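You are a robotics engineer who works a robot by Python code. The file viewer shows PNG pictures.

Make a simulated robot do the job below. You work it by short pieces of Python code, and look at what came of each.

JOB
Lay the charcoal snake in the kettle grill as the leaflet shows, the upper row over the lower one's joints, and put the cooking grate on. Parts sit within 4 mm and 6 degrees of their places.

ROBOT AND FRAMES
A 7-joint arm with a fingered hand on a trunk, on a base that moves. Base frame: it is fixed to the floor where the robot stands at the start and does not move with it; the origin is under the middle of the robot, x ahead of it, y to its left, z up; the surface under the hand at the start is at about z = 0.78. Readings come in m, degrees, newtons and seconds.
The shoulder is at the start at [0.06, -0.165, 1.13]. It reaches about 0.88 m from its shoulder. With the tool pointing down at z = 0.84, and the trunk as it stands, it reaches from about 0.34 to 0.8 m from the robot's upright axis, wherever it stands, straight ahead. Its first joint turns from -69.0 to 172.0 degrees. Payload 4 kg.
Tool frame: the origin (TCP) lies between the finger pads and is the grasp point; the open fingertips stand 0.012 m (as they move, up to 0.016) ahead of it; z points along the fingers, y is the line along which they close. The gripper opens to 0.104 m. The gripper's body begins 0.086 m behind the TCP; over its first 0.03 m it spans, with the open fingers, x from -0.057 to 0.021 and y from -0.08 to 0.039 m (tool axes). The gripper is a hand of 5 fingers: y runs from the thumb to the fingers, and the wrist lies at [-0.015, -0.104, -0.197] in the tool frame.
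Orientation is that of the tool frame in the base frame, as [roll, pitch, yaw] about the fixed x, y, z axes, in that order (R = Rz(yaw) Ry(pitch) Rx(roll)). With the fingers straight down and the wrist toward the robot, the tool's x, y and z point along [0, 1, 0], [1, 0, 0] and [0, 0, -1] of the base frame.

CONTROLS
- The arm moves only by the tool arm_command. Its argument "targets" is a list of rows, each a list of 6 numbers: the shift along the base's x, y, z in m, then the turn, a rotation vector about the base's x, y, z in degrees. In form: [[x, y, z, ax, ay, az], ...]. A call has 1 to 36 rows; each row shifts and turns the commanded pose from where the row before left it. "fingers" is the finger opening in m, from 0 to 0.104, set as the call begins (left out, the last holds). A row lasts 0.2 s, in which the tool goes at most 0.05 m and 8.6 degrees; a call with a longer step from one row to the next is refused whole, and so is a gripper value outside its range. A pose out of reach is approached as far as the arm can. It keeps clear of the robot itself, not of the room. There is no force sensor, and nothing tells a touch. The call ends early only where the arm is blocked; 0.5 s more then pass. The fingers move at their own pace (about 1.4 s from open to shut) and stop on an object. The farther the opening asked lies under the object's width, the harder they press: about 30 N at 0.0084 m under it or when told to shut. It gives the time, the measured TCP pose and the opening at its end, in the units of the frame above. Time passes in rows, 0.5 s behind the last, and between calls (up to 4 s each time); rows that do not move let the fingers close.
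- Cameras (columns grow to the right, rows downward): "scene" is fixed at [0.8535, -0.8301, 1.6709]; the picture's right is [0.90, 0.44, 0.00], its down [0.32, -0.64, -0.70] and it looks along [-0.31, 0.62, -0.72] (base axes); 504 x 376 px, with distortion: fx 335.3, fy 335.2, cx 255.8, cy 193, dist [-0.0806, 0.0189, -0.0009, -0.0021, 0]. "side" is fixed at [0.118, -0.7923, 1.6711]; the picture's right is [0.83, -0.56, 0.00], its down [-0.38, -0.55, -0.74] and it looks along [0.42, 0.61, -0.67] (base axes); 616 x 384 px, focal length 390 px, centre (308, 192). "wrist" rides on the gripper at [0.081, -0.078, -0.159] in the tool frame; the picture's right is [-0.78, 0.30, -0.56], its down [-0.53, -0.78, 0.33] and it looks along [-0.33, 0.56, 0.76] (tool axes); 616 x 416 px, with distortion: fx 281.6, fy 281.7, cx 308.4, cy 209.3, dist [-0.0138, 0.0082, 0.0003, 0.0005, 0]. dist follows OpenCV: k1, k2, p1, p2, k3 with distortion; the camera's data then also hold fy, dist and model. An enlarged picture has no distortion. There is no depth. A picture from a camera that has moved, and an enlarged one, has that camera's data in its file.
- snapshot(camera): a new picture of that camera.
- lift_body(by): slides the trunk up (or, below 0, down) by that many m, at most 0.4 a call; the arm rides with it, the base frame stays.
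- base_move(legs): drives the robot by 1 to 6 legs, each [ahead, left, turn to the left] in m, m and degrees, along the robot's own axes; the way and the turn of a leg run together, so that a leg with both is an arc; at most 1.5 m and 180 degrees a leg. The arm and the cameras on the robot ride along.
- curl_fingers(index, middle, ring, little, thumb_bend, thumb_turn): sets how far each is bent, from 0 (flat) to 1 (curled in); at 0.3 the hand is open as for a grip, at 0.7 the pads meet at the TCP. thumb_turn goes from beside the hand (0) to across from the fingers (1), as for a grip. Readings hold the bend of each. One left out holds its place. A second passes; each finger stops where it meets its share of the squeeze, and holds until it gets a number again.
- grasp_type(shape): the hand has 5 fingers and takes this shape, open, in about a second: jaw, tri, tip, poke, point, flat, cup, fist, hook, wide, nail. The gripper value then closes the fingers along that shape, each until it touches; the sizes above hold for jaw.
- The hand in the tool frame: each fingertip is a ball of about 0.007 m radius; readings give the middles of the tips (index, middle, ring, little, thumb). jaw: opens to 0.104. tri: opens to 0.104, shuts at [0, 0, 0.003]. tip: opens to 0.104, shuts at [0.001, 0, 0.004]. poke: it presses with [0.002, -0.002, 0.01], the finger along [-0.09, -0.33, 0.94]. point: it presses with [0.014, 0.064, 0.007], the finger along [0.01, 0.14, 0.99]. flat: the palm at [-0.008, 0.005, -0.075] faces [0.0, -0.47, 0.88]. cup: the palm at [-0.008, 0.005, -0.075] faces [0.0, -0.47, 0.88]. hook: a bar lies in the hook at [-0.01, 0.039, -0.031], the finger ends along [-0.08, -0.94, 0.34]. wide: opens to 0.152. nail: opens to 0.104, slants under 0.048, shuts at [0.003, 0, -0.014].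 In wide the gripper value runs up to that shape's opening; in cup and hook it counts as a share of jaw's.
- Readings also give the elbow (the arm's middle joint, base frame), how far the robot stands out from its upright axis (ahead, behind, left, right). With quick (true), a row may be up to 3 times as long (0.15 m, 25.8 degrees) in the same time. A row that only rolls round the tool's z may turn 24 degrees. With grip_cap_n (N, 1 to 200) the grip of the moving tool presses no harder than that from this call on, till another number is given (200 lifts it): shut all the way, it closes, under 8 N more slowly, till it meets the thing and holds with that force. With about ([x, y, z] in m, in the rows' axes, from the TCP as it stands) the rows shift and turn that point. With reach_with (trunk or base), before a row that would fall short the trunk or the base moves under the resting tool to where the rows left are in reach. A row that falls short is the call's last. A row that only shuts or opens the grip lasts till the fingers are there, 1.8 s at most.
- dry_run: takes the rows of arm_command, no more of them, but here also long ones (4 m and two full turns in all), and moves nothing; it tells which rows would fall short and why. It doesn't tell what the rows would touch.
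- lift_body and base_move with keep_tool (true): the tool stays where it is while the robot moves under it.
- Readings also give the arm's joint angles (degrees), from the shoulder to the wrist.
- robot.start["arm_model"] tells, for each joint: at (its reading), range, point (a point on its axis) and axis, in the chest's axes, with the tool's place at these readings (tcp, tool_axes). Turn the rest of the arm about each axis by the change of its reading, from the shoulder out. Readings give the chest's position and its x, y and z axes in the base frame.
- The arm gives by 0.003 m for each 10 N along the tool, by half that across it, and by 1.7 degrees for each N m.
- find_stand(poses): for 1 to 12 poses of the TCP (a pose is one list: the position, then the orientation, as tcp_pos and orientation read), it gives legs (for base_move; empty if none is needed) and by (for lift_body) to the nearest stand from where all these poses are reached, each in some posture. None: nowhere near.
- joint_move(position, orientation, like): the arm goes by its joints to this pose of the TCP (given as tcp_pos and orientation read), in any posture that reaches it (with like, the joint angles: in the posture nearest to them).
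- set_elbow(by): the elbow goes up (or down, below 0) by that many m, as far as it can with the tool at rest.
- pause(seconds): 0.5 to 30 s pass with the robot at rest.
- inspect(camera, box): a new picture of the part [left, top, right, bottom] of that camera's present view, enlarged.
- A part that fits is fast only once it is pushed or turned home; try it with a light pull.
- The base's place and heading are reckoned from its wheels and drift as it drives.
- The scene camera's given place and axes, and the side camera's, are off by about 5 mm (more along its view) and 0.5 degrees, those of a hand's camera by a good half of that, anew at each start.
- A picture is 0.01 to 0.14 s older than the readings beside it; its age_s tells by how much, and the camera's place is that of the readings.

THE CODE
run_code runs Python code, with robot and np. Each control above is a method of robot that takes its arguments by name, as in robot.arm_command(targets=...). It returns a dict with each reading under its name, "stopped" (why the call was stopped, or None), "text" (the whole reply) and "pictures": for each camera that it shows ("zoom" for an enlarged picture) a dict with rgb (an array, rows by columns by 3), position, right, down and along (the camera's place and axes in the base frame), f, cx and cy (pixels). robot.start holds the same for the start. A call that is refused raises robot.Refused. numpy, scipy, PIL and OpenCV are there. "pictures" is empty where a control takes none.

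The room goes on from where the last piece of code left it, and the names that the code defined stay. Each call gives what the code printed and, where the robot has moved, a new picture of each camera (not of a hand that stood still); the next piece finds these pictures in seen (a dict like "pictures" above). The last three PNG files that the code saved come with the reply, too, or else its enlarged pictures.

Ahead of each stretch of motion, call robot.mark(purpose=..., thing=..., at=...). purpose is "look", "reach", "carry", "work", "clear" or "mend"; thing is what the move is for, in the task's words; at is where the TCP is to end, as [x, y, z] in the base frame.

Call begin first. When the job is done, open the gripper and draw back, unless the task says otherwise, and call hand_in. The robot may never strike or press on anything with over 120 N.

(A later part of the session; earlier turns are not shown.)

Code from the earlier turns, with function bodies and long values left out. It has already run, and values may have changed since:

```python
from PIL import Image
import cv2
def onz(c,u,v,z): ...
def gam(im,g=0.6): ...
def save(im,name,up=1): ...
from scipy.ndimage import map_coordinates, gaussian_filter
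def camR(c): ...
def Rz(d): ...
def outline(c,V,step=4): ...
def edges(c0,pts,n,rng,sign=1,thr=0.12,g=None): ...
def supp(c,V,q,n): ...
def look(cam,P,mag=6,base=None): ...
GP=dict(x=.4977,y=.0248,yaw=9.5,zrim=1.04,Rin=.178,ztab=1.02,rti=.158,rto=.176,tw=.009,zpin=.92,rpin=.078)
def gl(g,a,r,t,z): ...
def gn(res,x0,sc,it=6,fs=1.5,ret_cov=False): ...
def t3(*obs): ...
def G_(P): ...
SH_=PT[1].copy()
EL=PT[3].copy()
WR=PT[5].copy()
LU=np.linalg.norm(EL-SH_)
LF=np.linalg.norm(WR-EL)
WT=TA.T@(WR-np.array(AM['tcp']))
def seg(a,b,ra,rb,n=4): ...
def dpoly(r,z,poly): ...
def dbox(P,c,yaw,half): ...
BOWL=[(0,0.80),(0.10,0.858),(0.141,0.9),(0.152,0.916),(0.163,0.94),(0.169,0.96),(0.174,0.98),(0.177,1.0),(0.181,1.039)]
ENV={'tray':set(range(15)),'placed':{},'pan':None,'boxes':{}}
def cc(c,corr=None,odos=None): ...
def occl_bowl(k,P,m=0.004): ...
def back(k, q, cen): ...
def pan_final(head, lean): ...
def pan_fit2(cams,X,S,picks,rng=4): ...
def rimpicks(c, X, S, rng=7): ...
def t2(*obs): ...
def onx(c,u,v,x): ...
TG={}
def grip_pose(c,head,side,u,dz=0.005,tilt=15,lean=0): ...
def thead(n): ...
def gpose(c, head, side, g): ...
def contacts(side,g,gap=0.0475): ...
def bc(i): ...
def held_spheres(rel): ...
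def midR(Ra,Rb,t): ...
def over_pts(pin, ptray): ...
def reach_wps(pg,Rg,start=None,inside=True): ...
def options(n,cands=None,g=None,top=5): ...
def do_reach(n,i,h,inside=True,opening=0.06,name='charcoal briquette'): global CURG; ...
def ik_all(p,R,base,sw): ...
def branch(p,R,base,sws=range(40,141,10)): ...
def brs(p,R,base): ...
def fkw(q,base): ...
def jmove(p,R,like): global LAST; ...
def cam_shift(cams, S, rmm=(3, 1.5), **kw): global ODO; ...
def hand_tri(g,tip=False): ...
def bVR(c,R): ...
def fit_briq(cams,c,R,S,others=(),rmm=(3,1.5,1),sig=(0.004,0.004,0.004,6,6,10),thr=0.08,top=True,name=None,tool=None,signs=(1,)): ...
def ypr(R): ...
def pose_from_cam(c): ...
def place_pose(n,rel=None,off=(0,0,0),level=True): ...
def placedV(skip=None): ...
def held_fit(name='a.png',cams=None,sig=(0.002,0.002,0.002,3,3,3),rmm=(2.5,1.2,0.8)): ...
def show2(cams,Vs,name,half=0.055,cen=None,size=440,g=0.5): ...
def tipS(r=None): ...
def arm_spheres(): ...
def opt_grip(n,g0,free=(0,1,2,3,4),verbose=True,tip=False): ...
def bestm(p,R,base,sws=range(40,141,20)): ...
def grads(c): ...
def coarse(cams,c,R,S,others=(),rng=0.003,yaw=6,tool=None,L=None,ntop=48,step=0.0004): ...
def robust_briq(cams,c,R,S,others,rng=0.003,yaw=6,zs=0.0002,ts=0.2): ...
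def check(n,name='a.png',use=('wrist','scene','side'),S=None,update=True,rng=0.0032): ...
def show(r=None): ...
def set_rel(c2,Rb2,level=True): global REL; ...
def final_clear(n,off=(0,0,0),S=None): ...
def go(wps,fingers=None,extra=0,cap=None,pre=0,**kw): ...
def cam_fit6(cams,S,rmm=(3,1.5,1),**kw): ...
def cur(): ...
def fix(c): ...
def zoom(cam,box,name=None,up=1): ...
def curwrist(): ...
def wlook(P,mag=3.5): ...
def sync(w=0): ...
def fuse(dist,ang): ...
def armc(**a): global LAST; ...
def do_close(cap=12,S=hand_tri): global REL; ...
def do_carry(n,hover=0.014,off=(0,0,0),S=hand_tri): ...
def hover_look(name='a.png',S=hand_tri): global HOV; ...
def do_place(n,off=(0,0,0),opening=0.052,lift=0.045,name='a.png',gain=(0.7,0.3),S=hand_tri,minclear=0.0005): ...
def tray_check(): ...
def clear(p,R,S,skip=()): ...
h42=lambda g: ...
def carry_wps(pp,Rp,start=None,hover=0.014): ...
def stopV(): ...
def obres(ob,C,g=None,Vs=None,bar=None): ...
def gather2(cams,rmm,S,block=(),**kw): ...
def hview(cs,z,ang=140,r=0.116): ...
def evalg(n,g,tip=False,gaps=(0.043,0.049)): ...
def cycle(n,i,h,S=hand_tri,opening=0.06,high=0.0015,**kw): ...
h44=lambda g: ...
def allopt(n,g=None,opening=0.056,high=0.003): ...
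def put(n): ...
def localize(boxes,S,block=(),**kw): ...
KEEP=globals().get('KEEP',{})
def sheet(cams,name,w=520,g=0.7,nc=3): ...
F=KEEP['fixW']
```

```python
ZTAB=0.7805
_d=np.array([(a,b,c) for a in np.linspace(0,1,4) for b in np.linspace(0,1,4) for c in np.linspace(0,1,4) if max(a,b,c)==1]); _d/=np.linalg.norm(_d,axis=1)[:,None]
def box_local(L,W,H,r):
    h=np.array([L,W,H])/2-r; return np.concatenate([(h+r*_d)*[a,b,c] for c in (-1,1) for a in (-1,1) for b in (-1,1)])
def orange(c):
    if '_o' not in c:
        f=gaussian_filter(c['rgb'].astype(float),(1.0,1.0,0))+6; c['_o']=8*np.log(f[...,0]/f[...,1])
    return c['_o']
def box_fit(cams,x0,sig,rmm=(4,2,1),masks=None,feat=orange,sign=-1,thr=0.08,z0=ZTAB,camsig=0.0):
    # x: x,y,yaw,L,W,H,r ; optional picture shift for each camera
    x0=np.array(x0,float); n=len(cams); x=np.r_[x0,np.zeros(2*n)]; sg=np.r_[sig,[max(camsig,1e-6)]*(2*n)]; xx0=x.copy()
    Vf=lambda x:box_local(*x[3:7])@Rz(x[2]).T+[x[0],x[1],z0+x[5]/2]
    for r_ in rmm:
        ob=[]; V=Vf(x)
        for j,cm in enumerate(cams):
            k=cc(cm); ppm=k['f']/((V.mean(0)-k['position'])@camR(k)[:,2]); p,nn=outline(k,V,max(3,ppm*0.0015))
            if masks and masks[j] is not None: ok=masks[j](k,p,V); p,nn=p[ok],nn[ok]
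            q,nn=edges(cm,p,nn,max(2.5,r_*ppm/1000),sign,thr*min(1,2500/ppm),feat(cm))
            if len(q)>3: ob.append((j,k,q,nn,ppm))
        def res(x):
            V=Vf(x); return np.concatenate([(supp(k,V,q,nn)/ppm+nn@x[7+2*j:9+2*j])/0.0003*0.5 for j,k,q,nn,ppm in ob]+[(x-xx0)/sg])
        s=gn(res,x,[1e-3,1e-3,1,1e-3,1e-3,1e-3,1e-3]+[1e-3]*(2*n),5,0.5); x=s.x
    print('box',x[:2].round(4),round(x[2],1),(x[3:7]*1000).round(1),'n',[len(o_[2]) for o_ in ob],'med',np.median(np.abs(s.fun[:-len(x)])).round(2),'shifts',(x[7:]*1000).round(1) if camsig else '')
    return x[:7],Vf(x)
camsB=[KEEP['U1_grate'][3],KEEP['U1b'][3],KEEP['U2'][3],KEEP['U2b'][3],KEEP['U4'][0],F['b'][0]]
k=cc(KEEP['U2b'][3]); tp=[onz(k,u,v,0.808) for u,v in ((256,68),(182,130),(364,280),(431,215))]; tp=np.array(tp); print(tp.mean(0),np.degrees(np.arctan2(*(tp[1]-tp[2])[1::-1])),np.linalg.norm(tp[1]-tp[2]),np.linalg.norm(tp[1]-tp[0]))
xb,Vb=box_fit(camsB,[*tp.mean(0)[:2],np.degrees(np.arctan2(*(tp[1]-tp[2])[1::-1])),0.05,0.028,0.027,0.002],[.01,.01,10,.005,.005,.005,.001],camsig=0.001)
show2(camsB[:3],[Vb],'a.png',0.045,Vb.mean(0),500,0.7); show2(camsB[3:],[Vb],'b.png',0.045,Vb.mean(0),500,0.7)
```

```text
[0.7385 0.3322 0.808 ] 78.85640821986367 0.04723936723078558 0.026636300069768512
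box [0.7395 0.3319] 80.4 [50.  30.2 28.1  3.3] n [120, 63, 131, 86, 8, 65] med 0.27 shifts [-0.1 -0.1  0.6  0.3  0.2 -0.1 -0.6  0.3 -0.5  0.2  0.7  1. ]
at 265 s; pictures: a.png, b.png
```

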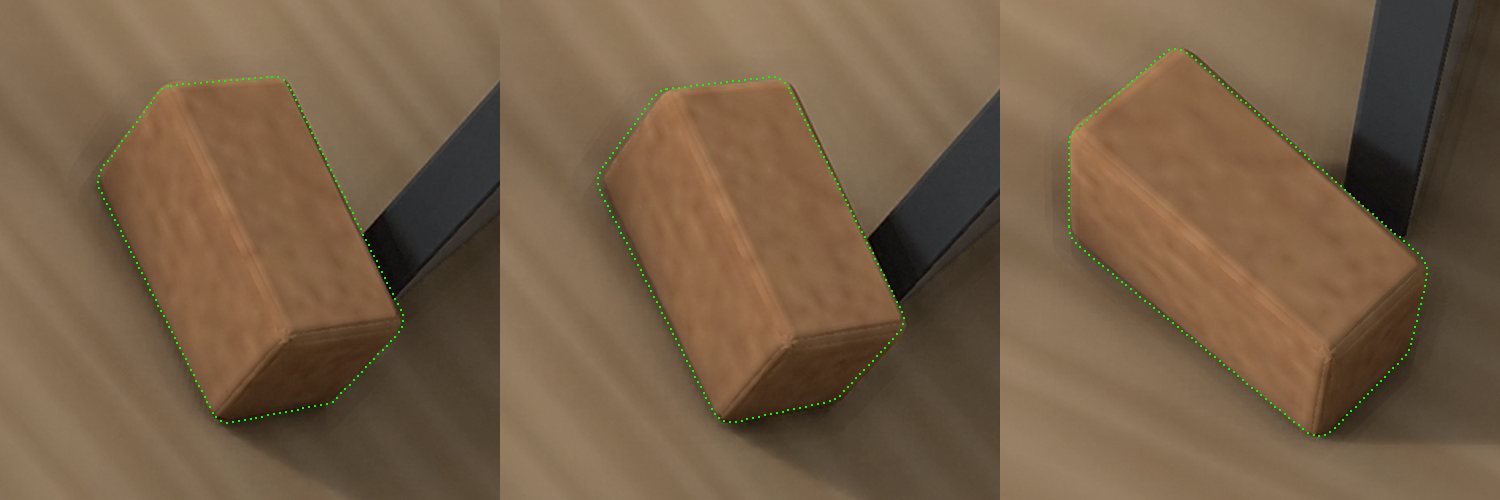

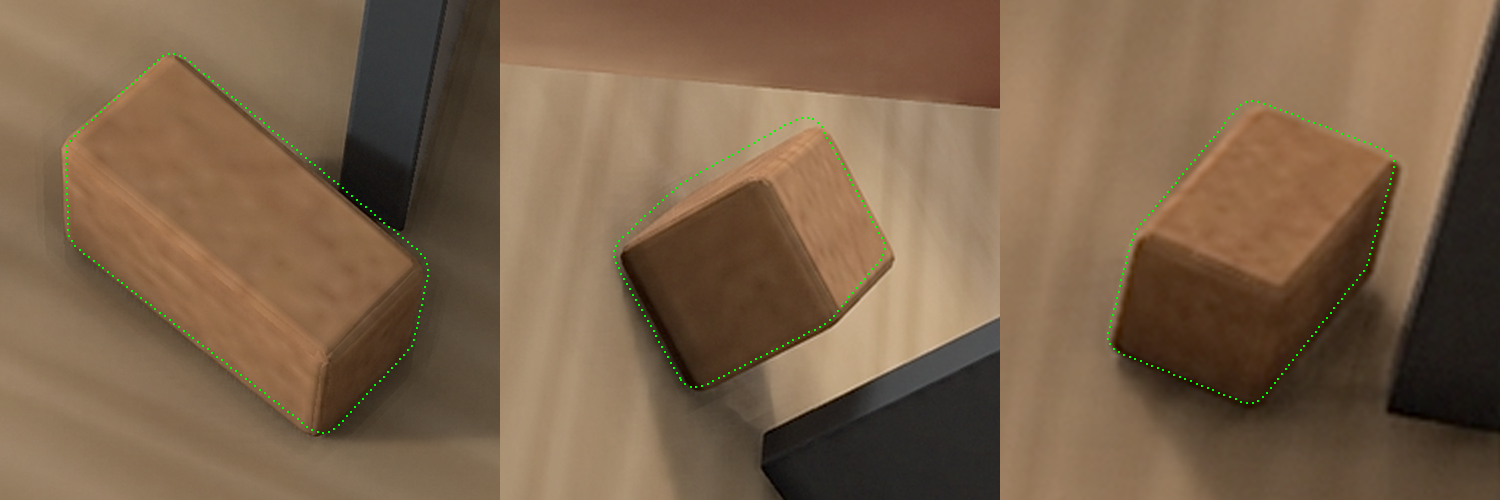

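```python
WD=[0.05,0.03,0.028,0.0028]; tight=[.01,.01,10,.0002,.0002,.0002,.0002]
xa,Va=box_fit(F['a'],[0.972,-0.151,42]+WD,tight,rmm=(6,3,1.5,1))
k=cc(F['c'][0]); s=504/520; tp=np.array([onz(k,u*s,(v-780)*s,0.8085) for u,v in ((266,944),(237,967),(267,979),(297,953))]); print(tp.mean(0),np.degrees(np.arctan2(*(tp[0]-tp[1]+tp[3]-tp[2])[1::-1])))
mk=lambda k,p,V:~occl_bowl(k,back(k,p,V.mean(0)),0.003)
xc,Vc=box_fit(F['c'],[*tp.mean(0)[:2],np.degrees(np.arctan2(*(tp[0]-tp[1]+tp[3]-tp[2])[1::-1]))]+WD,tight,rmm=(4,2,1),masks=[None,mk])
show2(F['a'],[Va],'t1.png',0.045,Va.mean(0),380,0.7); show2(F['c'],[Vc],'t2.png',0.045,Vc.mean(0),380,0.7)
save(np.hstack([np.array(Image.open('t1.png')),np.array(Image.open('t2.png'))]),'a.png')
cs=zoom('scene',[300,40,504,290]); cd=zoom('side',[130,10,440,210])
save(cv2.resize(gam(cs['rgb'],0.7),None,fx=2.5,fy=2.5,interpolation=cv2.INTER_CUBIC),'b.png'); save(cv2.resize(gam(cd['rgb'],0.7),None,fx=2.5,fy=2.5,interpolation=cv2.INTER_CUBIC),'c.png')
```

```text
box [ 0.9713 -0.1469] 41.4 [50.  29.7 26.5  2.2] n [99, 85] med 0.46 shifts 
[0.6913 0.6168 0.8085] 74.78088188460733
box [0.6922 0.6171] 77.6 [50.1 29.7 27.5  2.6] n [64, 43] med 0.83 shifts
at 265 s; pictures: a.png, b.png, c.png
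```

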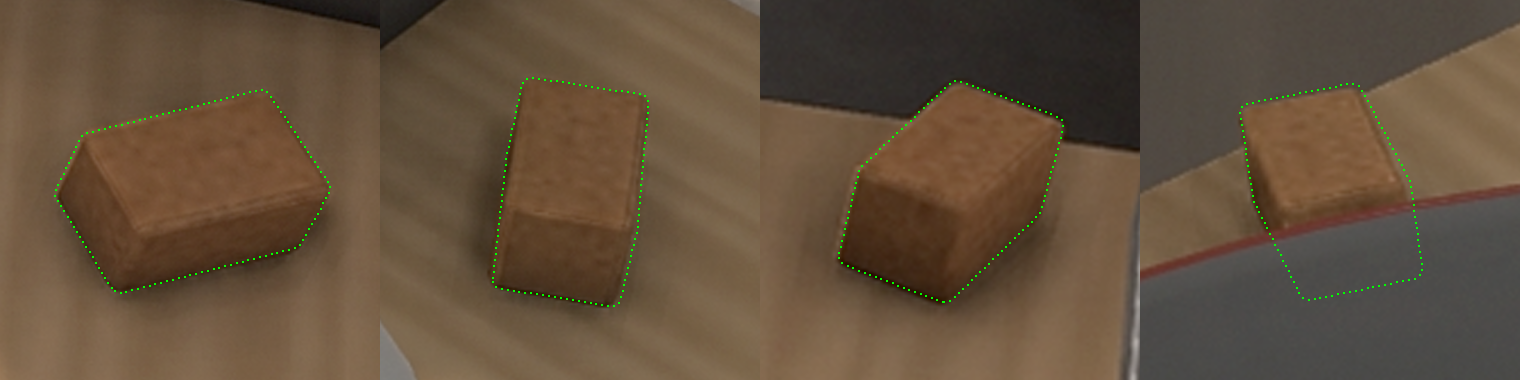

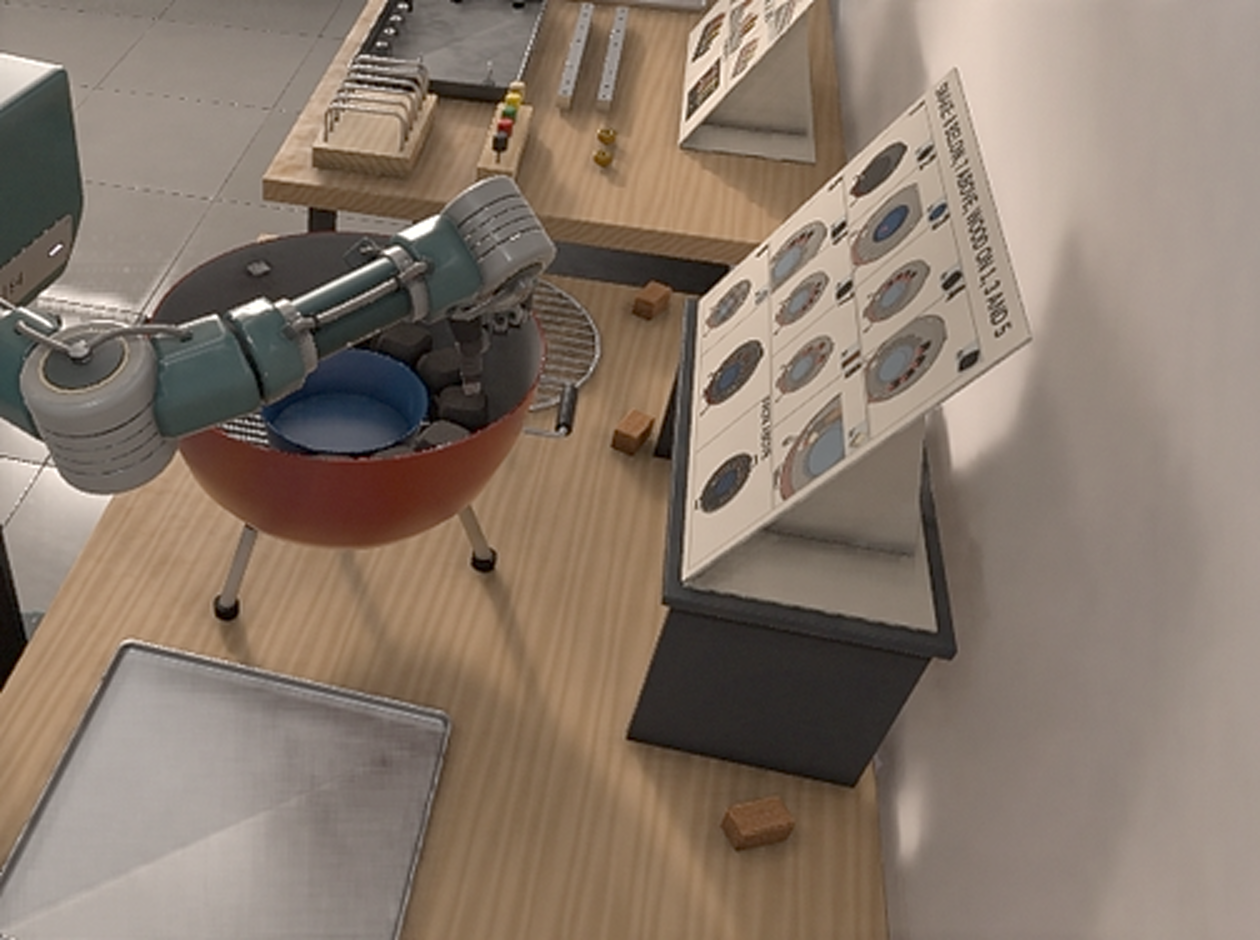

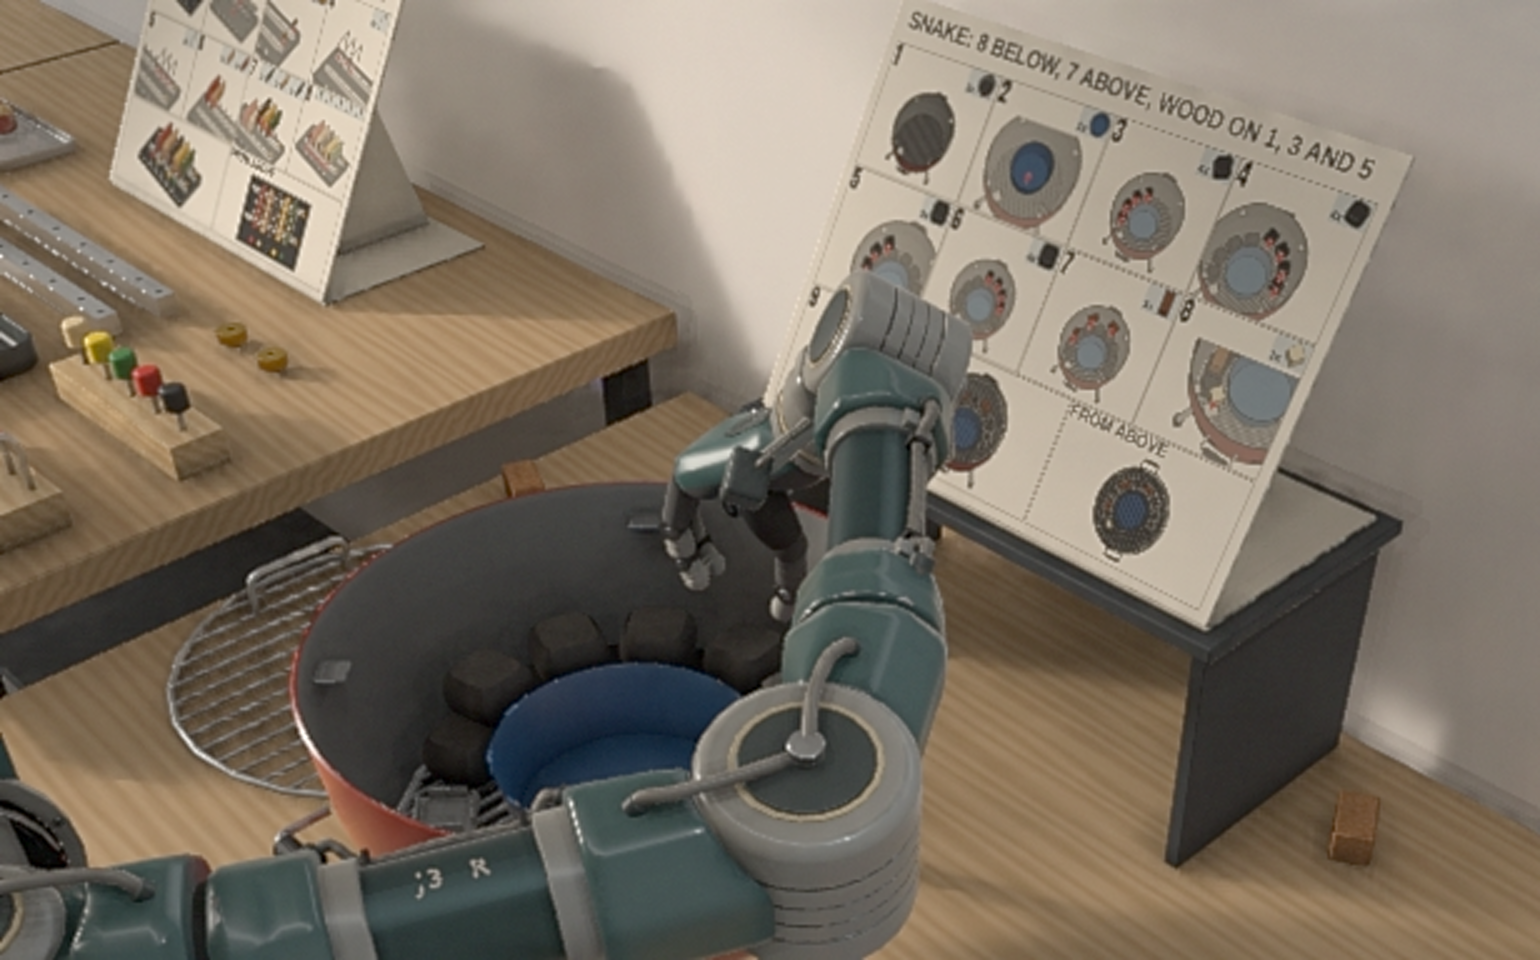

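```python
def T2(a,b,nm): X,e=t3((cs,a[0]/2.5,a[1]/2.5),(cd,b[0]/2.5,b[1]/2.5)); print(nm,X.round(4),G_(X).round(4),round(e[0],4)); return X
def Z1(c,a,z,nm): X=onz(cc(c),a[0]/2.5,a[1]/2.5,z); print(nm,X.round(4),G_(X).round(4)); return X
s1=T2((665,600),(1207,652),'stand RF top'); s2=T2((957,650),(1402,524),'stand RB top'); s3=Z1(cs,(686,299),s1[2],'stand LF top')
T2((627,739),(1175,867),'wall R bottom front'); T2((853,786),(1340,745),'wall R bottom back'); Z1(cs,(654,456),ZTAB,'wall L bottom front')
T2((1031,338),(1413,157),'leaf TR'); T2((955,68),(905,0),'leaf TL'); T2((685,582),(1208,628),'leaf BR')
n1=T2((680,147),(326,305),'nb leaflet foot'); T2((606,135),(232,333),'yellow')
Z1(cs,(263,178),n1[2],'nb front corner'); Z1(cs,(760,243),n1[2],'nb edge'); Z1(cd,(675,314),n1[2],'nb back corner'); Z1(cd,(0,592),n1[2],'nb edge2')
Z1(cd,(690,394),ZTAB,'own far left'); Z1(cd,(0,712),ZTAB,'own left edge');Z1(cs,(260,236),ZTAB,'own near left'); Z1(cs,(885,900),ZTAB,'own back edge'); Z1(cs,(0,688),ZTAB,'own front edge')
T2((478,178),(178,478),'peg block corner'); T2((499,143),(174,396),'black peg')
for nm,x in (('a',xa),('b',xb),('c',xc)): print(nm,G_([x[0],x[1],0]).round(4),x[2]-GP['yaw'])
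```

```text
stand RF top [ 0.8415 -0.1034  0.9732] [ 0.3158 -0.1975  0.9732] 0.0012
stand RB top [ 1.0549 -0.0651  0.9766] [ 0.5326 -0.1982  0.9766] 0.0015
stand LF top [0.7575 0.3411 0.9732] [0.3131 0.255  0.9732]
wall R bottom front [ 0.8484 -0.095   0.7798] [ 0.3241 -0.1904  0.7798] 0.0002
wall R bottom back [ 1.0415 -0.0628  0.7843] [ 0.5199 -0.1934  0.7843] 0.0008
wall L bottom front [0.7722 0.3177 0.7805] [0.3234 0.2292 0.7805]
leaf TR [ 0.9979 -0.0617  1.2432] [ 0.4771 -0.1846  1.2432] 0.0
leaf TL [0.9211 0.3519 1.2408] [0.476  0.2361 1.2408] 0.0016
leaf BR [ 0.8513 -0.0904  0.9831] [ 0.3278 -0.1864  0.9831] 0.0012
nb leaflet foot [0.6425 0.9304 0.8599] [0.3061 0.8553 0.8599] 0.0008
yellow [0.5392 0.8965 0.8722] [0.1983 0.8405 0.8722] 0.0
nb front corner [0.1339 0.5806 0.8599] [-0.2573  0.6027  0.8599]
nb edge [0.7987 0.7064 0.8599] [0.4194 0.6068 0.8599]
nb back corner [0.9121 0.7197 0.8599] [0.5333 0.5995 0.8599]
nb edge2 [0.2426 0.5991 0.8599] [-0.147   0.6013  0.8599]
own far left [0.9146 0.7062 0.7805] [0.5334 0.5858 0.7805]
own left edge [0.2083 0.5636 0.7805] [-0.1871  0.5725  0.7805]
own near left [0.1382 0.5602 0.7805] [-0.2567  0.5819  0.7805]
own back edge [ 1.0817 -0.1643  0.7805] [ 0.5411 -0.3005  0.7805]
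own front edge [ 0.2932 -0.3001  0.7805] [-0.2589 -0.2923  0.7805]
peg block corner [0.4135 0.6891 0.8663] [0.0374 0.6591 0.8663] 0.0055
black peg [0.4328 0.7073 0.9208] [0.0596 0.6736 0.9208] 0.0013
a [ 0.4357 -0.2635  0.    ] 31.02756335595798
b [0.2938 0.2491 0.    ] 70.04802775059909
c [0.2985 0.5382 0.    ] 67.25579456399448
at 265 s; pictures: none, as the robot has not moved
```

```python
c3=zoom('side',[80,130,330,384]); c4=zoom('scene',[90,20,290,300])
save(np.hstack([cv2.resize(gam(c3['rgb'],0.5),None,fx=800/c3['rgb'].shape[0],fy=800/c3['rgb'].shape[0],interpolation=cv2.INTER_CUBIC)[:800],cv2.resize(gam(c4['rgb'],0.5),None,fx=800/c4['rgb'].shape[0],fy=800/c4['rgb'].shape[0],interpolation=cv2.INTER_CUBIC)[:800]]),'a.png'); print(c3['rgb'].shape,c4['rgb'].shape)
```

```text
(384, 616, 3) (376, 504, 3)
at 265 s; pictures: none, as the robot has not moved
```

```python
c3=zoom('side',[60,190,370,384]); c4=zoom('side',[40,90,260,227])
save(cv2.resize(gam(c3['rgb'],0.5),None,fx=2,fy=2,interpolation=cv2.INTER_CUBIC),'a.png'); save(cv2.resize(gam(c4['rgb'],0.5),None,fx=2,fy=2,interpolation=cv2.INTER_CUBIC),'b.png')
c5=zoom('scene',[80,20,380,244]); save(cv2.resize(gam(c5['rgb'],0.5),None,fx=2.5,fy=2.5,interpolation=cv2.INTER_CUBIC),'c.png'); print(LU,LF,SH_,EL,WR,WT)
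```

```text
0.3405670271767366 0.32069270337817163 [ 0.057  -0.1626  0.0004] [ 0.3375 -0.3448  0.0645] [ 0.4075 -0.0683  0.2111] [-0.015  -0.1044 -0.1973]
at 265 s; pictures: a.png, b.png, c.png
```

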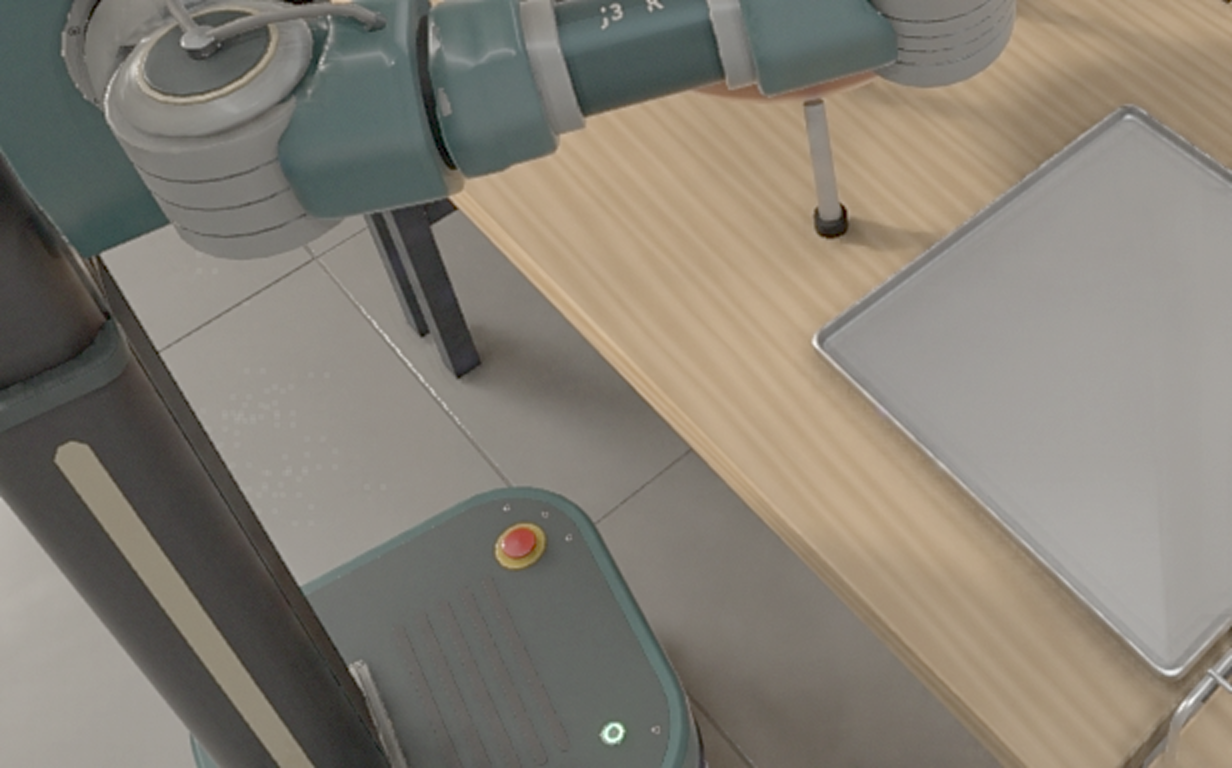

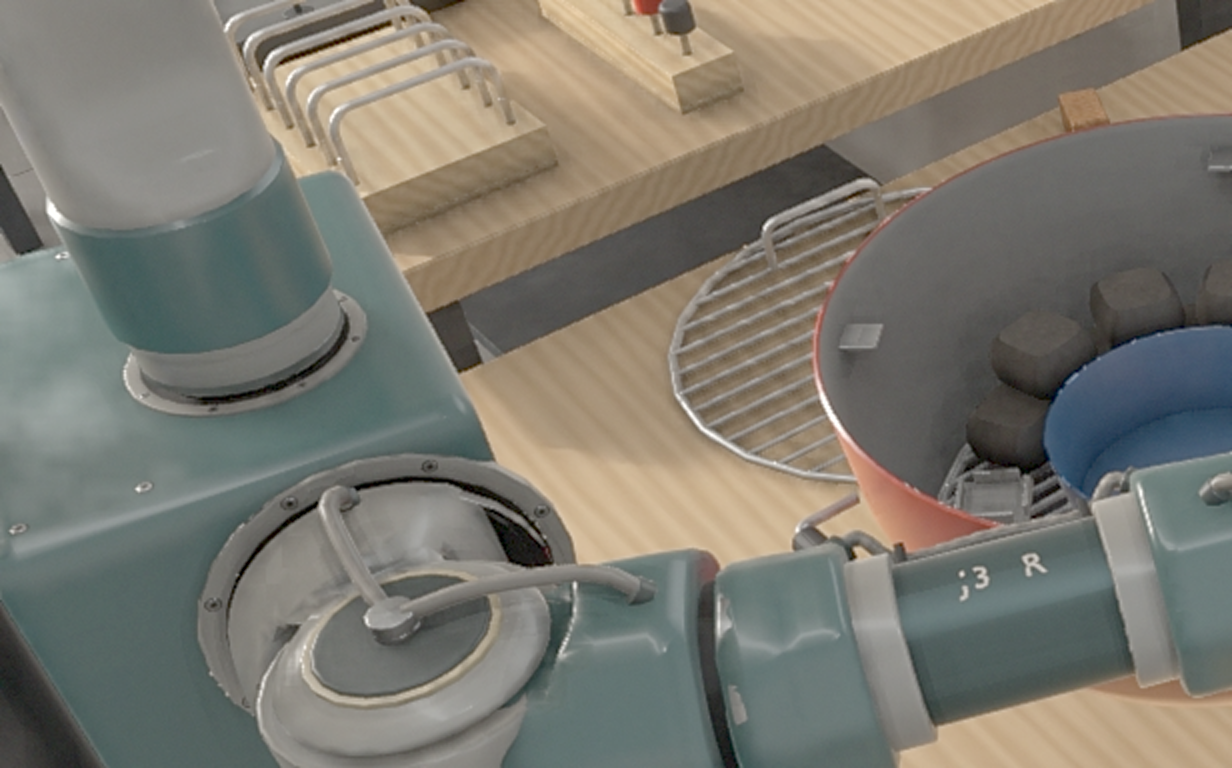

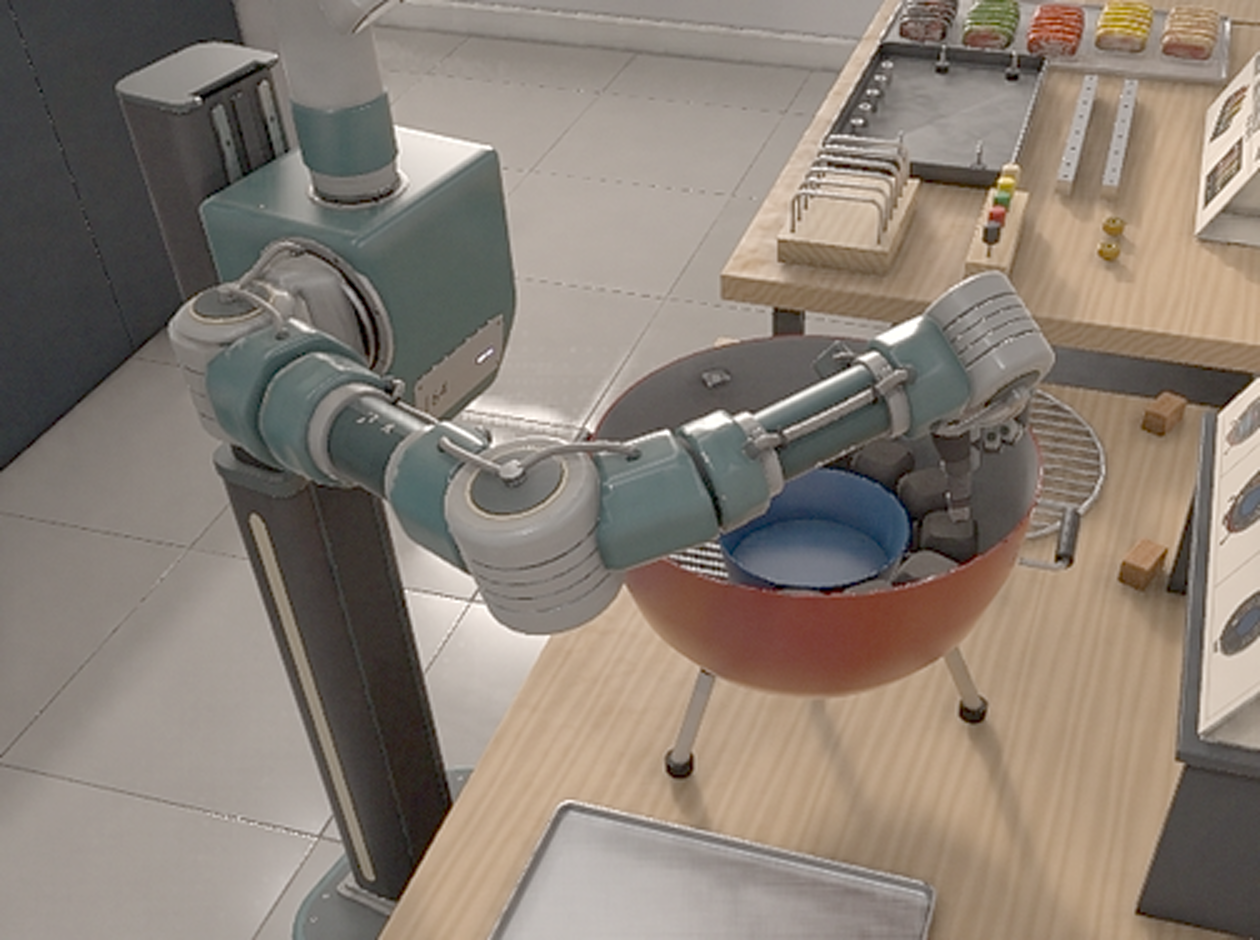

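```python
for u,v in ((458,378),(481,366),(423,337)): X=onz(cc(c3),u/2,v/2,0); print('leg',X.round(3),G_(X).round(3))
for z in (0.2,0.25,0.3): print(z,[onz(cc(c3),u/2,v/2,z)[:2].round(3).tolist() for u,v in ((305,585),(485,492),(545,492),(590,520),(680,680))])
# chest corners
for a,b in (((355,245),(470,405)),((495,148),(340,172))):
    X,e=t3((c5,a[0]/2.5,a[1]/2.5),(c4,b[0]/2,b[1]/2)); print('chest',X.round(3),e)
def gbox(x0,x1,y0,y1,z0,z1): return (gl(GP,0,(x0+x1)/2,(y0+y1)/2,(z0+z1)/2),GP['yaw'],[(x1-x0)/2,(y1-y0)/2,(z1-z0)/2])
E=ENV['boxes']; E.pop('stand',None); E.pop('leaflet',None)
E['stop_top']=gbox(0.312,0.534,-0.2,0.256,0.962,0.978); E['wallR']=gbox(0.323,0.522,-0.193,-0.179,0.78,0.97); E['wallL']=gbox(0.323,0.522,0.228,0.242,0.78,0.97)
for j in range(8): E['leaf%d'%j]=gbox(0.326+0.149*j/8,0.52,-0.188,0.238,0.978+0.266*j/8,0.978+0.266*(j+1)/8)
E['room']=gbox(0.538,0.7,-1.5,1.5,0.5,2); E['nbtable']=gbox(-0.26,0.54,0.599,1.5,0.815,0.862); E['pegs']=gbox(-0.2,0.1,0.635,0.85,0.86,0.95); E['nbleaf']=gbox(0.3,0.5,0.85,1.2,0.86,1.12)
WOOD={'a':[0.9713,-0.1472,41.4],'b':[0.7398,0.3321,80.2],'c':[0.6921,0.6168,76.5]}; WH=np.array([0.025,0.015,0.014])
for k_,w in WOOD.items(): E['W'+k_]=((w[0],w[1],ZTAB+0.014),w[2],WH)
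E['grate']=((0.495,0.45,0.785),10.4,[0.165,0.165,0.006]); 
print(list(E))
```

```text
leg [0.206 0.528 0.   ] [-0.195  0.538  0.   ]
leg [0.237 0.528 0.   ] [-0.165  0.533  0.   ]
leg [0.191 0.614 0.   ] [-0.195  0.626  0.   ]
0.2 [[-0.019, 0.22], [0.169, 0.217], [0.221, 0.181], [0.247, 0.124], [0.25, -0.081]]
0.25 [[-0.014, 0.185], [0.167, 0.182], [0.217, 0.148], [0.242, 0.093], [0.245, -0.105]]
0.3 [[-0.01, 0.151], [0.165, 0.148], [0.214, 0.115], [0.238, 0.062], [0.241, -0.129]]
chest [ 0.161 -0.08   1.195] [0.0005, 0.0005]
chest [0.16  0.111 1.194] [0.0011, 0.0011]
['rack', 'rim0', 'rim1', 'rim2', 'rim3', 'cube', 'stop_top', 'wallR', 'wallL', 'leaf0', 'leaf1', 'leaf2', 'leaf3', 'leaf4', 'leaf5', 'leaf6', 'leaf7', 'room', 'nbtable', 'pegs', 'nbleaf', 'Wa', 'Wb', 'Wc', 'grate']
at 265 s; pictures: none, as the robot has not moved
```

```python
ZW=0.9596+0.0151-0.0004+0.014
for n,a,u in (('W1',100,'U1'),('W3',40,'U3'),('W5',-20,'U5')):
    TG[n]=dict(c=gl(GP,a,0.116,0,ZW),az=a+GP['yaw'],side=TG[u]['side'])
def wc(k): return np.r_[WOOD[k][:2],ZTAB+0.014]
def topcl(p,R,S,skip=(),dzs=(0,0.02,0.05,0.1),n=4):
    cl={}
    for dz in dzs:
        for k,v in clear(p+[0,0,dz],R,S,skip).items(): cl[k]=min(cl.get(k,9),v)
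    return [(k,round(v*1000)) for k,v in sorted(cl.items(),key=lambda x:x[1])[:n]]
for k,hs,gs in (('b',[80.2],[(15,0),(20,0),(25,0),(20,-8),(20,8)]),('c',[76.5],[(0,0),(0,10),(10,10),(10,15),(15,15)]),('c',[-13.5],[(0,0),(0,10),(-8,5)]),('a',[41.4],[(0,0),(-5,5),(0,10),(-8,10),(5,0)])):
    for h in hs:
        op=0.062 if abs(h-WOOD[k][2])<1 else 0.045
        for tl,ln in gs:
            p,R=gpose(wc(k),h,1,[0,0.002,tl,ln,0]); print(k,h,tl,ln,topcl(p,R,hand_tri(op),('W'+k,),dzs=(0,0.02,0.05,0.1,0.2)))
for n,hs in (('W1',[20.4]),('W3',[-39.6,140.4]),('W5',[80.4])):
    for h in hs:
        for tl,ln in ((0,0),(20,0),(10,12),(-5,5)):
            p,R=gpose(TG[n]['c'],h,1,[0,0.002,tl,ln,0]); print(n,h,tl,ln,topcl(p,R,hand_tri(0.06)))
```

```text
b 80.2 15 0 [('stop_top', -12), ('wallL', -6), ('leaf0', 2), ('floor', 3)]
b 80.2 20 0 [('stop_top', -10), ('wallL', -1), ('floor', 2), ('leaf0', 11)]
b 80.2 25 0 [('stop_top', -8), ('floor', 1), ('wallL', 3), ('leaf0', 15)]
b 80.2 20 -8 [('floor', -3), ('stop_top', -1), ('wallL', 1), ('leaf0', 15)]
b 80.2 20 8 [('stop_top', -14), ('wallL', -5), ('floor', 0), ('leaf0', 5)]
c 76.5 0 0 [('nbtable', 4), ('floor', 5), ('grate', 36), ('stop_top', 128)]
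c 76.5 0 10 [('floor', -2), ('nbtable', 11), ('grate', 34), ('stop_top', 102)]
c 76.5 10 10 [('floor', -2), ('nbtable', 8), ('grate', 31), ('stop_top', 128)]
c 76.5 10 15 [('floor', -5), ('nbtable', 12), ('grate', 29), ('stop_top', 119)]
c 76.5 15 15 [('floor', -5), ('nbtable', 11), ('grate', 27), ('stop_top', 134)]
c -13.5 0 0 [('floor', 5), ('grate', 22), ('nbtable', 30), ('pegs', 70)]
c -13.5 0 10 [('floor', 0), ('grate', 17), ('nbtable', 26), ('pegs', 32)]
c -13.5 -8 5 [('floor', 2), ('grate', 19), ('nbtable', 35), ('pegs', 59)]
a 41.4 0 0 [('floor', 5), ('stop_top', 13), ('wallR', 20), ('leaf0', 26)]
a 41.4 -5 5 [('floor', 1), ('stop_top', 34), ('wallR', 36), ('room', 39)]
a 41.4 0 10 [('floor', -2), ('stop_top', 31), ('wallR', 35), ('leaf1', 40)]
a 41.4 -8 10 [('floor', -2), ('stop_top', 36), ('wallR', 38), ('room', 42)]
a 41.4 5 0 [('stop_top', 1), ('floor', 4), ('wallR', 10), ('leaf0', 16)]
W1 20.4 0 0 [('U2', 8), ('U1', 16), ('pan', 32), ('tab', 34)]
W1 20.4 20 0 [('U2', 9), ('U1', 16), ('bowl', 20), ('tab', 31)]
W1 20.4 10 12 [('U1', 10), ('U2', 17), ('tab', 25), ('bowl', 28)]
W1 20.4 -5 5 [('U2', 10), ('U1', 13), ('pan', 33), ('tab', 33)]
W3 -39.6 0 0 [('U4', 9), ('U2', 9), ('U3', 15), ('pan', 32)]
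W3 -39.6 20 0 [('U2', 9), ('U4', 11), ('U3', 16), ('bowl', 20)]
W3 -39.6 10 12 [('U2', 4), ('U3', 10), ('U4', 18), ('bowl', 28)]
W3 -39.6 -5 5 [('U2', 6), ('U4', 11), ('U3', 13), ('pan', 33)]
W3 140.4 0 0 [('tab', 5), ('U2', 8), ('bowl', 10), ('U4', 11)]
W3 140.4 20 0 [('U2', 5), ('U4', 11), ('U3', 14), ('tab', 22)]
W3 140.4 10 12 [('U4', 5), ('U3', 13), ('U2', 14), ('tab', 17)]
W3 140.4 -5 5 [('tab', 2), ('bowl', 6), ('U4', 8), ('U2', 12)]
W5 80.4 0 0 [('U4', 9), ('bowl', 10), ('U6', 11), ('U5', 16)]
W5 80.4 20 0 [('U4', 6), ('U6', 11), ('U5', 16), ('bowl', 30)]
W5 80.4 10 12 [('U6', 5), ('U5', 10), ('U4', 15), ('bowl', 20)]
W5 80.4 -5 5 [('bowl', 6), ('U6', 8), ('U4', 12), ('U5', 14)]
at 265 s; pictures: none, as the robot has not moved
```

```python
def armS(sh,el,w):
    return np.array(seg(sh+0.3*(el-sh),el,0.052,0.052,5)+[np.r_[el,0.078]]+seg(el,el+0.35*(w-el),0.052,0.045,3)+seg(el+0.42*(w-el),el+0.7*(w-el),0.036,0.036,4)+seg(el+0.75*(w-el),w,0.044,0.048,3))
def fastclear(S):
    P=S[:,:3]; r=S[:,3]; rr=np.hypot(P[:,0]-GP['x'],P[:,1]-GP['y']); d=[(dpoly(rr,P[:,2],BOWL)-0.003-r).min()]
    d+=[(dbox(P,gl(GP,a,0.2,0,1.0),a+GP['yaw'],[0.022,0.047,0.014])-r).min() for a in (0,180)]
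    d+=[(dbox(P,np.array(E[k][0]),E[k][1],E[k][2])-r).min() for k in ('stop_top','leaf0','leaf3','leaf6','nbtable','pegs','rack','room')]
    return min(d)
def shoulder(base): return Rz(base[2])@SH_+[base[0],base[1],1.13+base[3]]
def posecheck(p,R,base,sws=range(50,171,15),sg=-1):
    out=[]
    for sw in sws:
        for m,q,e in ik_all(p,R,base,sw):
            if np.sign(q[5])==sg and m>0: out.append((sw,m,fastclear(armS(shoulder(base),e,p+R@WT))*1000,q))
    return out
def pscore(p,R,base):
    o_=posecheck(p,R,base); return max([min(m,c*0.5) for sw,m,c,q in o_],default=-50)
LEGS=[gl(GP,0,-0.18,0.55,0)[:2],gl(GP,0,-0.18,0.64,0)[:2],gl(GP,0,-0.18,-0.52,0)[:2],gl(GP,0,-0.18,-0.62,0)[:2]]
def baseclear(b):
    Rb=Rz(b[2])[:2,:2]; L=(np.array(LEGS)-b[:2])@Rb; q=np.abs(L)-0.16; d1=(np.linalg.norm(np.maximum(q,0),axis=1)+np.minimum(q.max(1),0)-0.08-0.022).min()
    C=np.array([[0.115,y] for y in np.linspace(-0.11,0.11,9)]+[[x,s*0.11] for x in (0,0.06) for s in (1,-1)])@Rb.T+b[:2]
    d2=min(fastclear(np.c_[C,np.full(len(C),z+b[3]),np.zeros(len(C))]) for z in (1.0,1.04))
    sh=shoulder(b); d3=fastclear(np.array([np.r_[sh,0.08]]))
    return d1,min(d2,d3)
PW={}
PW['b']=gpose(wc('b'),-99.8,1,[0,0.004,-12,0,0]); PW['b3']=gpose(TG['W3']['c'],-39.6,1,[0,0.004,-12,0,0])
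PW['cw']=gpose(wc('c'),-13.5,1,[0,0.004,0,12,0]); PW['cw5']=gpose(TG['W5']['c'],-9.6,1,[0,0.004,0,12,0])
PW['cl']=gpose(wc('c'),76.5,1,[0,0.005,8,8,0]); PW['cl1']=gpose(TG['W1']['c'],20.4,1,[0,0.005,8,8,0])
for k,(p,R) in PW.items(): print(k,topcl(p,R,hand_tri(0.042 if 'w' in k else 0.06),('Wb','Wc'),dzs=(0,0.02,0.05)))
import time; t0=time.time(); res=[]
for gx in (-0.48,-0.44,-0.40,-0.36):
  for gy in (0.15,0.22,0.29,0.36,0.43):
    for th in (10,30,50):
        b=np.r_[gl(GP,0,gx,gy,0)[:2],th,0.0]; d=baseclear(b)
        if min(d)<0.025: continue
        sc={k:round(pscore(*PW[k],b)) for k in PW}; res.append((min(sc['b'],sc['b3'],max(min(sc['cw'],sc['cw5']),min(sc['cl'],sc['cl1']))),gx,gy,th,np.round(d,2).tolist(),sc))
for r in sorted(res,key=lambda x:-x[0])[:12]: print(r)
print(time.time()-t0)
```

```text
b [('floor', 5), ('stop_top', 18), ('wallL', 27), ('grate', 31)]
b3 [('U4', 9), ('U2', 11), ('U3', 17), ('pan', 32)]
cw [('floor', 1), ('grate', 17), ('nbtable', 25), ('pegs', 26)]
cw5 [('U5', 8), ('bowl', 9), ('pan', 14), ('tab', 26)]
cl [('floor', 3), ('nbtable', 7), ('grate', 34), ('stop_top', 127)]
cl1 [('U1', 14), ('U2', 17), ('tab', 29), ('bowl', 33)]
(3, -0.4, 0.29, 30, [0.03, 0.09], {'b': 5, 'b3': 3, 'cw': 17, 'cw5': 3, 'cl': 8, 'cl1': -50})
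(1, -0.44, 0.36, 30, [0.05, 0.16], {'b': 5, 'b3': 1, 'cw': 18, 'cw5': 6, 'cl': 12, 'cl1': -50})
(0, -0.48, 0.43, 50, [0.05, 0.21], {'b': 19, 'b3': 0, 'cw': 18, 'cw5': -7, 'cl': 11, 'cl1': 10})
(-15, -0.48, 0.36, 50, [0.09, 0.18], {'b': 9, 'b3': -15, 'cw': 18, 'cw5': -11, 'cl': 17, 'cl1': 1})
(-16, -0.48, 0.29, 50, [0.13, 0.14], {'b': 5, 'b3': -16, 'cw': 18, 'cw5': 3, 'cl': 9, 'cl1': -50})
(-18, -0.44, 0.36, 50, [0.06, 0.15], {'b': 11, 'b3': -18, 'cw': 18, 'cw5': -13, 'cl': 13, 'cl1': -50})
(-20, -0.44, 0.29, 50, [0.1, 0.11], {'b': 8, 'b3': -20, 'cw': 18, 'cw5': 1, 'cl': 14, 'cl1': -50})
(-23, -0.4, 0.29, 50, [0.07, 0.09], {'b': 1, 'b3': -23, 'cw': 18, 'cw5': -17, 'cl': 14, 'cl1': -50})
(-50, -0.48, 0.15, 10, [0.18, 0.14], {'b': -50, 'b3': 25, 'cw': -50, 'cw5': 30, 'cl': -50, 'cl1': 11})
(-50, -0.48, 0.15, 30, [0.18, 0.11], {'b': -50, 'b3': 21, 'cw': -50, 'cw5': 19, 'cl': -50, 'cl1': -50})
(-50, -0.48, 0.15, 50, [0.22, 0.08], {'b': -50, 'b3': -50, 'cw': -50, 'cw5': 1, 'cl': -50, 'cl1': -50})
(-50, -0.48, 0.22, 10, [0.12, 0.15], {'b': -50, 'b3': 29, 'cw': -50, 'cw5': 31, 'cl': -50, 'cl1': 7})
6.042504787445068
at 265 s; pictures: none, as the robot has not moved
```

```python
PW['b5']=gpose(TG['W5']['c'],-99.6,1,[0,0.004,-12,0,0]); PW['b1']=gpose(TG['W1']['c'],20.4,1,[0,0.004,-12,0,0])
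PW['cw3']=gpose(TG['W3']['c'],50.4,1,[0,0.004,0,12,0]); PW['cl5']=gpose(TG['W5']['c'],80.4,1,[0,0.005,8,8,0]); PW['cl3']=gpose(TG['W3']['c'],-39.6,1,[0,0.005,8,8,0])
t0=time.time(); res=[]
for dz in (0.0,0.07,0.14):
 for gx in (-0.49,-0.45,-0.41,-0.37,-0.33):
  for gy in (0.15,0.21,0.27,0.33,0.39,0.45):
    for th in (-10,10,25,40):
        b=np.r_[gl(GP,0,gx,gy,0)[:2],th,dz]; d=baseclear(b)
        if min(d)<0.025: continue
        s0=pscore(*PW['b'],b)
        if s0<6: continue
        sc={k:round(pscore(*PW[k],b)) for k in PW}
        res.append((min(sc['b'],sc['b3'],max(min(sc['cw'],sc['cw5']),min(sc['cl'],max(sc['cl1'],sc['cl5'])))),gx,gy,th,dz,np.round(d,2).tolist(),sc))
for r in sorted(res,key=lambda x:-x[0])[:16]: print(r)
print(time.time()-t0)
```

```text
(9, -0.45, 0.39, 25, 0.0, [0.04, 0.18], {'b': 11, 'b3': 18, 'cw': 18, 'cw5': 8, 'cl': 11, 'cl1': 1, 'b5': 4, 'b1': 14, 'cw3': 6, 'cl5': 9, 'cl3': 11})
(8, -0.41, 0.33, 40, 0.14, [0.05, 0.21], {'b': 12, 'b3': 8, 'cw': 18, 'cw5': 15, 'cl': 25, 'cl1': -50, 'b5': 3, 'b1': 1, 'cw3': 16, 'cl5': 18, 'cl3': 1})
(5, -0.45, 0.33, 40, 0.07, [0.08, 0.18], {'b': 16, 'b3': 5, 'cw': 18, 'cw5': 14, 'cl': 12, 'cl1': -50, 'b5': 4, 'b1': 4, 'cw3': 14, 'cl5': 15, 'cl3': -50})
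(5, -0.41, 0.27, 40, 0.14, [0.08, 0.19], {'b': 15, 'b3': 5, 'cw': -50, 'cw5': 12, 'cl': 21, 'cl1': -50, 'b5': -50, 'b1': -50, 'cw3': 18, 'cl5': 19, 'cl3': 2})
(3, -0.45, 0.39, 40, 0.07, [0.05, 0.21], {'b': 19, 'b3': 3, 'cw': 18, 'cw5': 11, 'cl': 15, 'cl1': -50, 'b5': 11, 'b1': 13, 'cw3': 12, 'cl5': 13, 'cl3': 7})
(3, -0.41, 0.27, 40, 0.07, [0.08, 0.13], {'b': 8, 'b3': 3, 'cw': 18, 'cw5': 9, 'cl': 20, 'cl1': -50, 'b5': -50, 'b1': -50, 'cw3': 12, 'cl5': 13, 'cl3': -50})
(2, -0.49, 0.45, 40, 0.0, [0.06, 0.21], {'b': 23, 'b3': 2, 'cw': 18, 'cw5': 4, 'cl': 18, 'cl1': 13, 'b5': 9, 'b1': 14, 'cw3': 5, 'cl5': 7, 'cl3': 3})
(2, -0.41, 0.21, 40, 0.07, [0.11, 0.12], {'b': 7, 'b3': 2, 'cw': -50, 'cw5': 4, 'cl': 11, 'cl1': -50, 'b5': -50, 'b1': -50, 'cw3': 9, 'cl5': 16, 'cl3': 3})
(-4, -0.41, 0.33, 40, 0.07, [0.05, 0.15], {'b': 8, 'b3': -4, 'cw': 18, 'cw5': 10, 'cl': 19, 'cl1': -50, 'b5': 8, 'b1': -50, 'cw3': 11, 'cl5': 10, 'cl3': -50})
(-11, -0.49, 0.39, 40, 0.0, [0.09, 0.21], {'b': 17, 'b3': -11, 'cw': 18, 'cw5': 7, 'cl': 9, 'cl1': 5, 'b5': 9, 'b1': 9, 'cw3': 7, 'cl5': 3, 'cl3': 3})
(-15, -0.45, 0.39, 40, 0.0, [0.05, 0.18], {'b': 11, 'b3': -15, 'cw': 18, 'cw5': 4, 'cl': 17, 'cl1': -50, 'b5': 5, 'b1': 7, 'cw3': 4, 'cl5': -2, 'cl3': 0})
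(-18, -0.41, 0.33, 40, 0.0, [0.05, 0.11], {'b': 7, 'b3': -18, 'cw': 18, 'cw5': 4, 'cl': 16, 'cl1': -50, 'b5': 2, 'b1': -1, 'cw3': 3, 'cl5': 1, 'cl3': -50})
(-50, -0.41, 0.27, 40, 0.0, [0.08, 0.08], {'b': 7, 'b3': -50, 'cw': 18, 'cw5': 3, 'cl': 11, 'cl1': -50, 'b5': 2, 'b1': -50, 'cw3': 2, 'cl5': 4, 'cl3': -50})
(-50, -0.37, 0.21, 40, 0.14, [0.08, 0.14], {'b': 6, 'b3': -50, 'cw': -50, 'cw5': 1, 'cl': 19, 'cl1': -50, 'b5': -50, 'b1': -50, 'cw3': 6, 'cl5': 17, 'cl3': 6})
(-50, -0.33, 0.21, 25, 0.14, [0.05, 0.11], {'b': 7, 'b3': -50, 'cw': -50, 'cw5': -50, 'cl': 13, 'cl1': -50, 'b5': -50, 'b1': -50, 'cw3': 3, 'cl5': 25, 'cl3': 7})
6.809449911117554
at 265 s; pictures: none, as the robot has not moved
```

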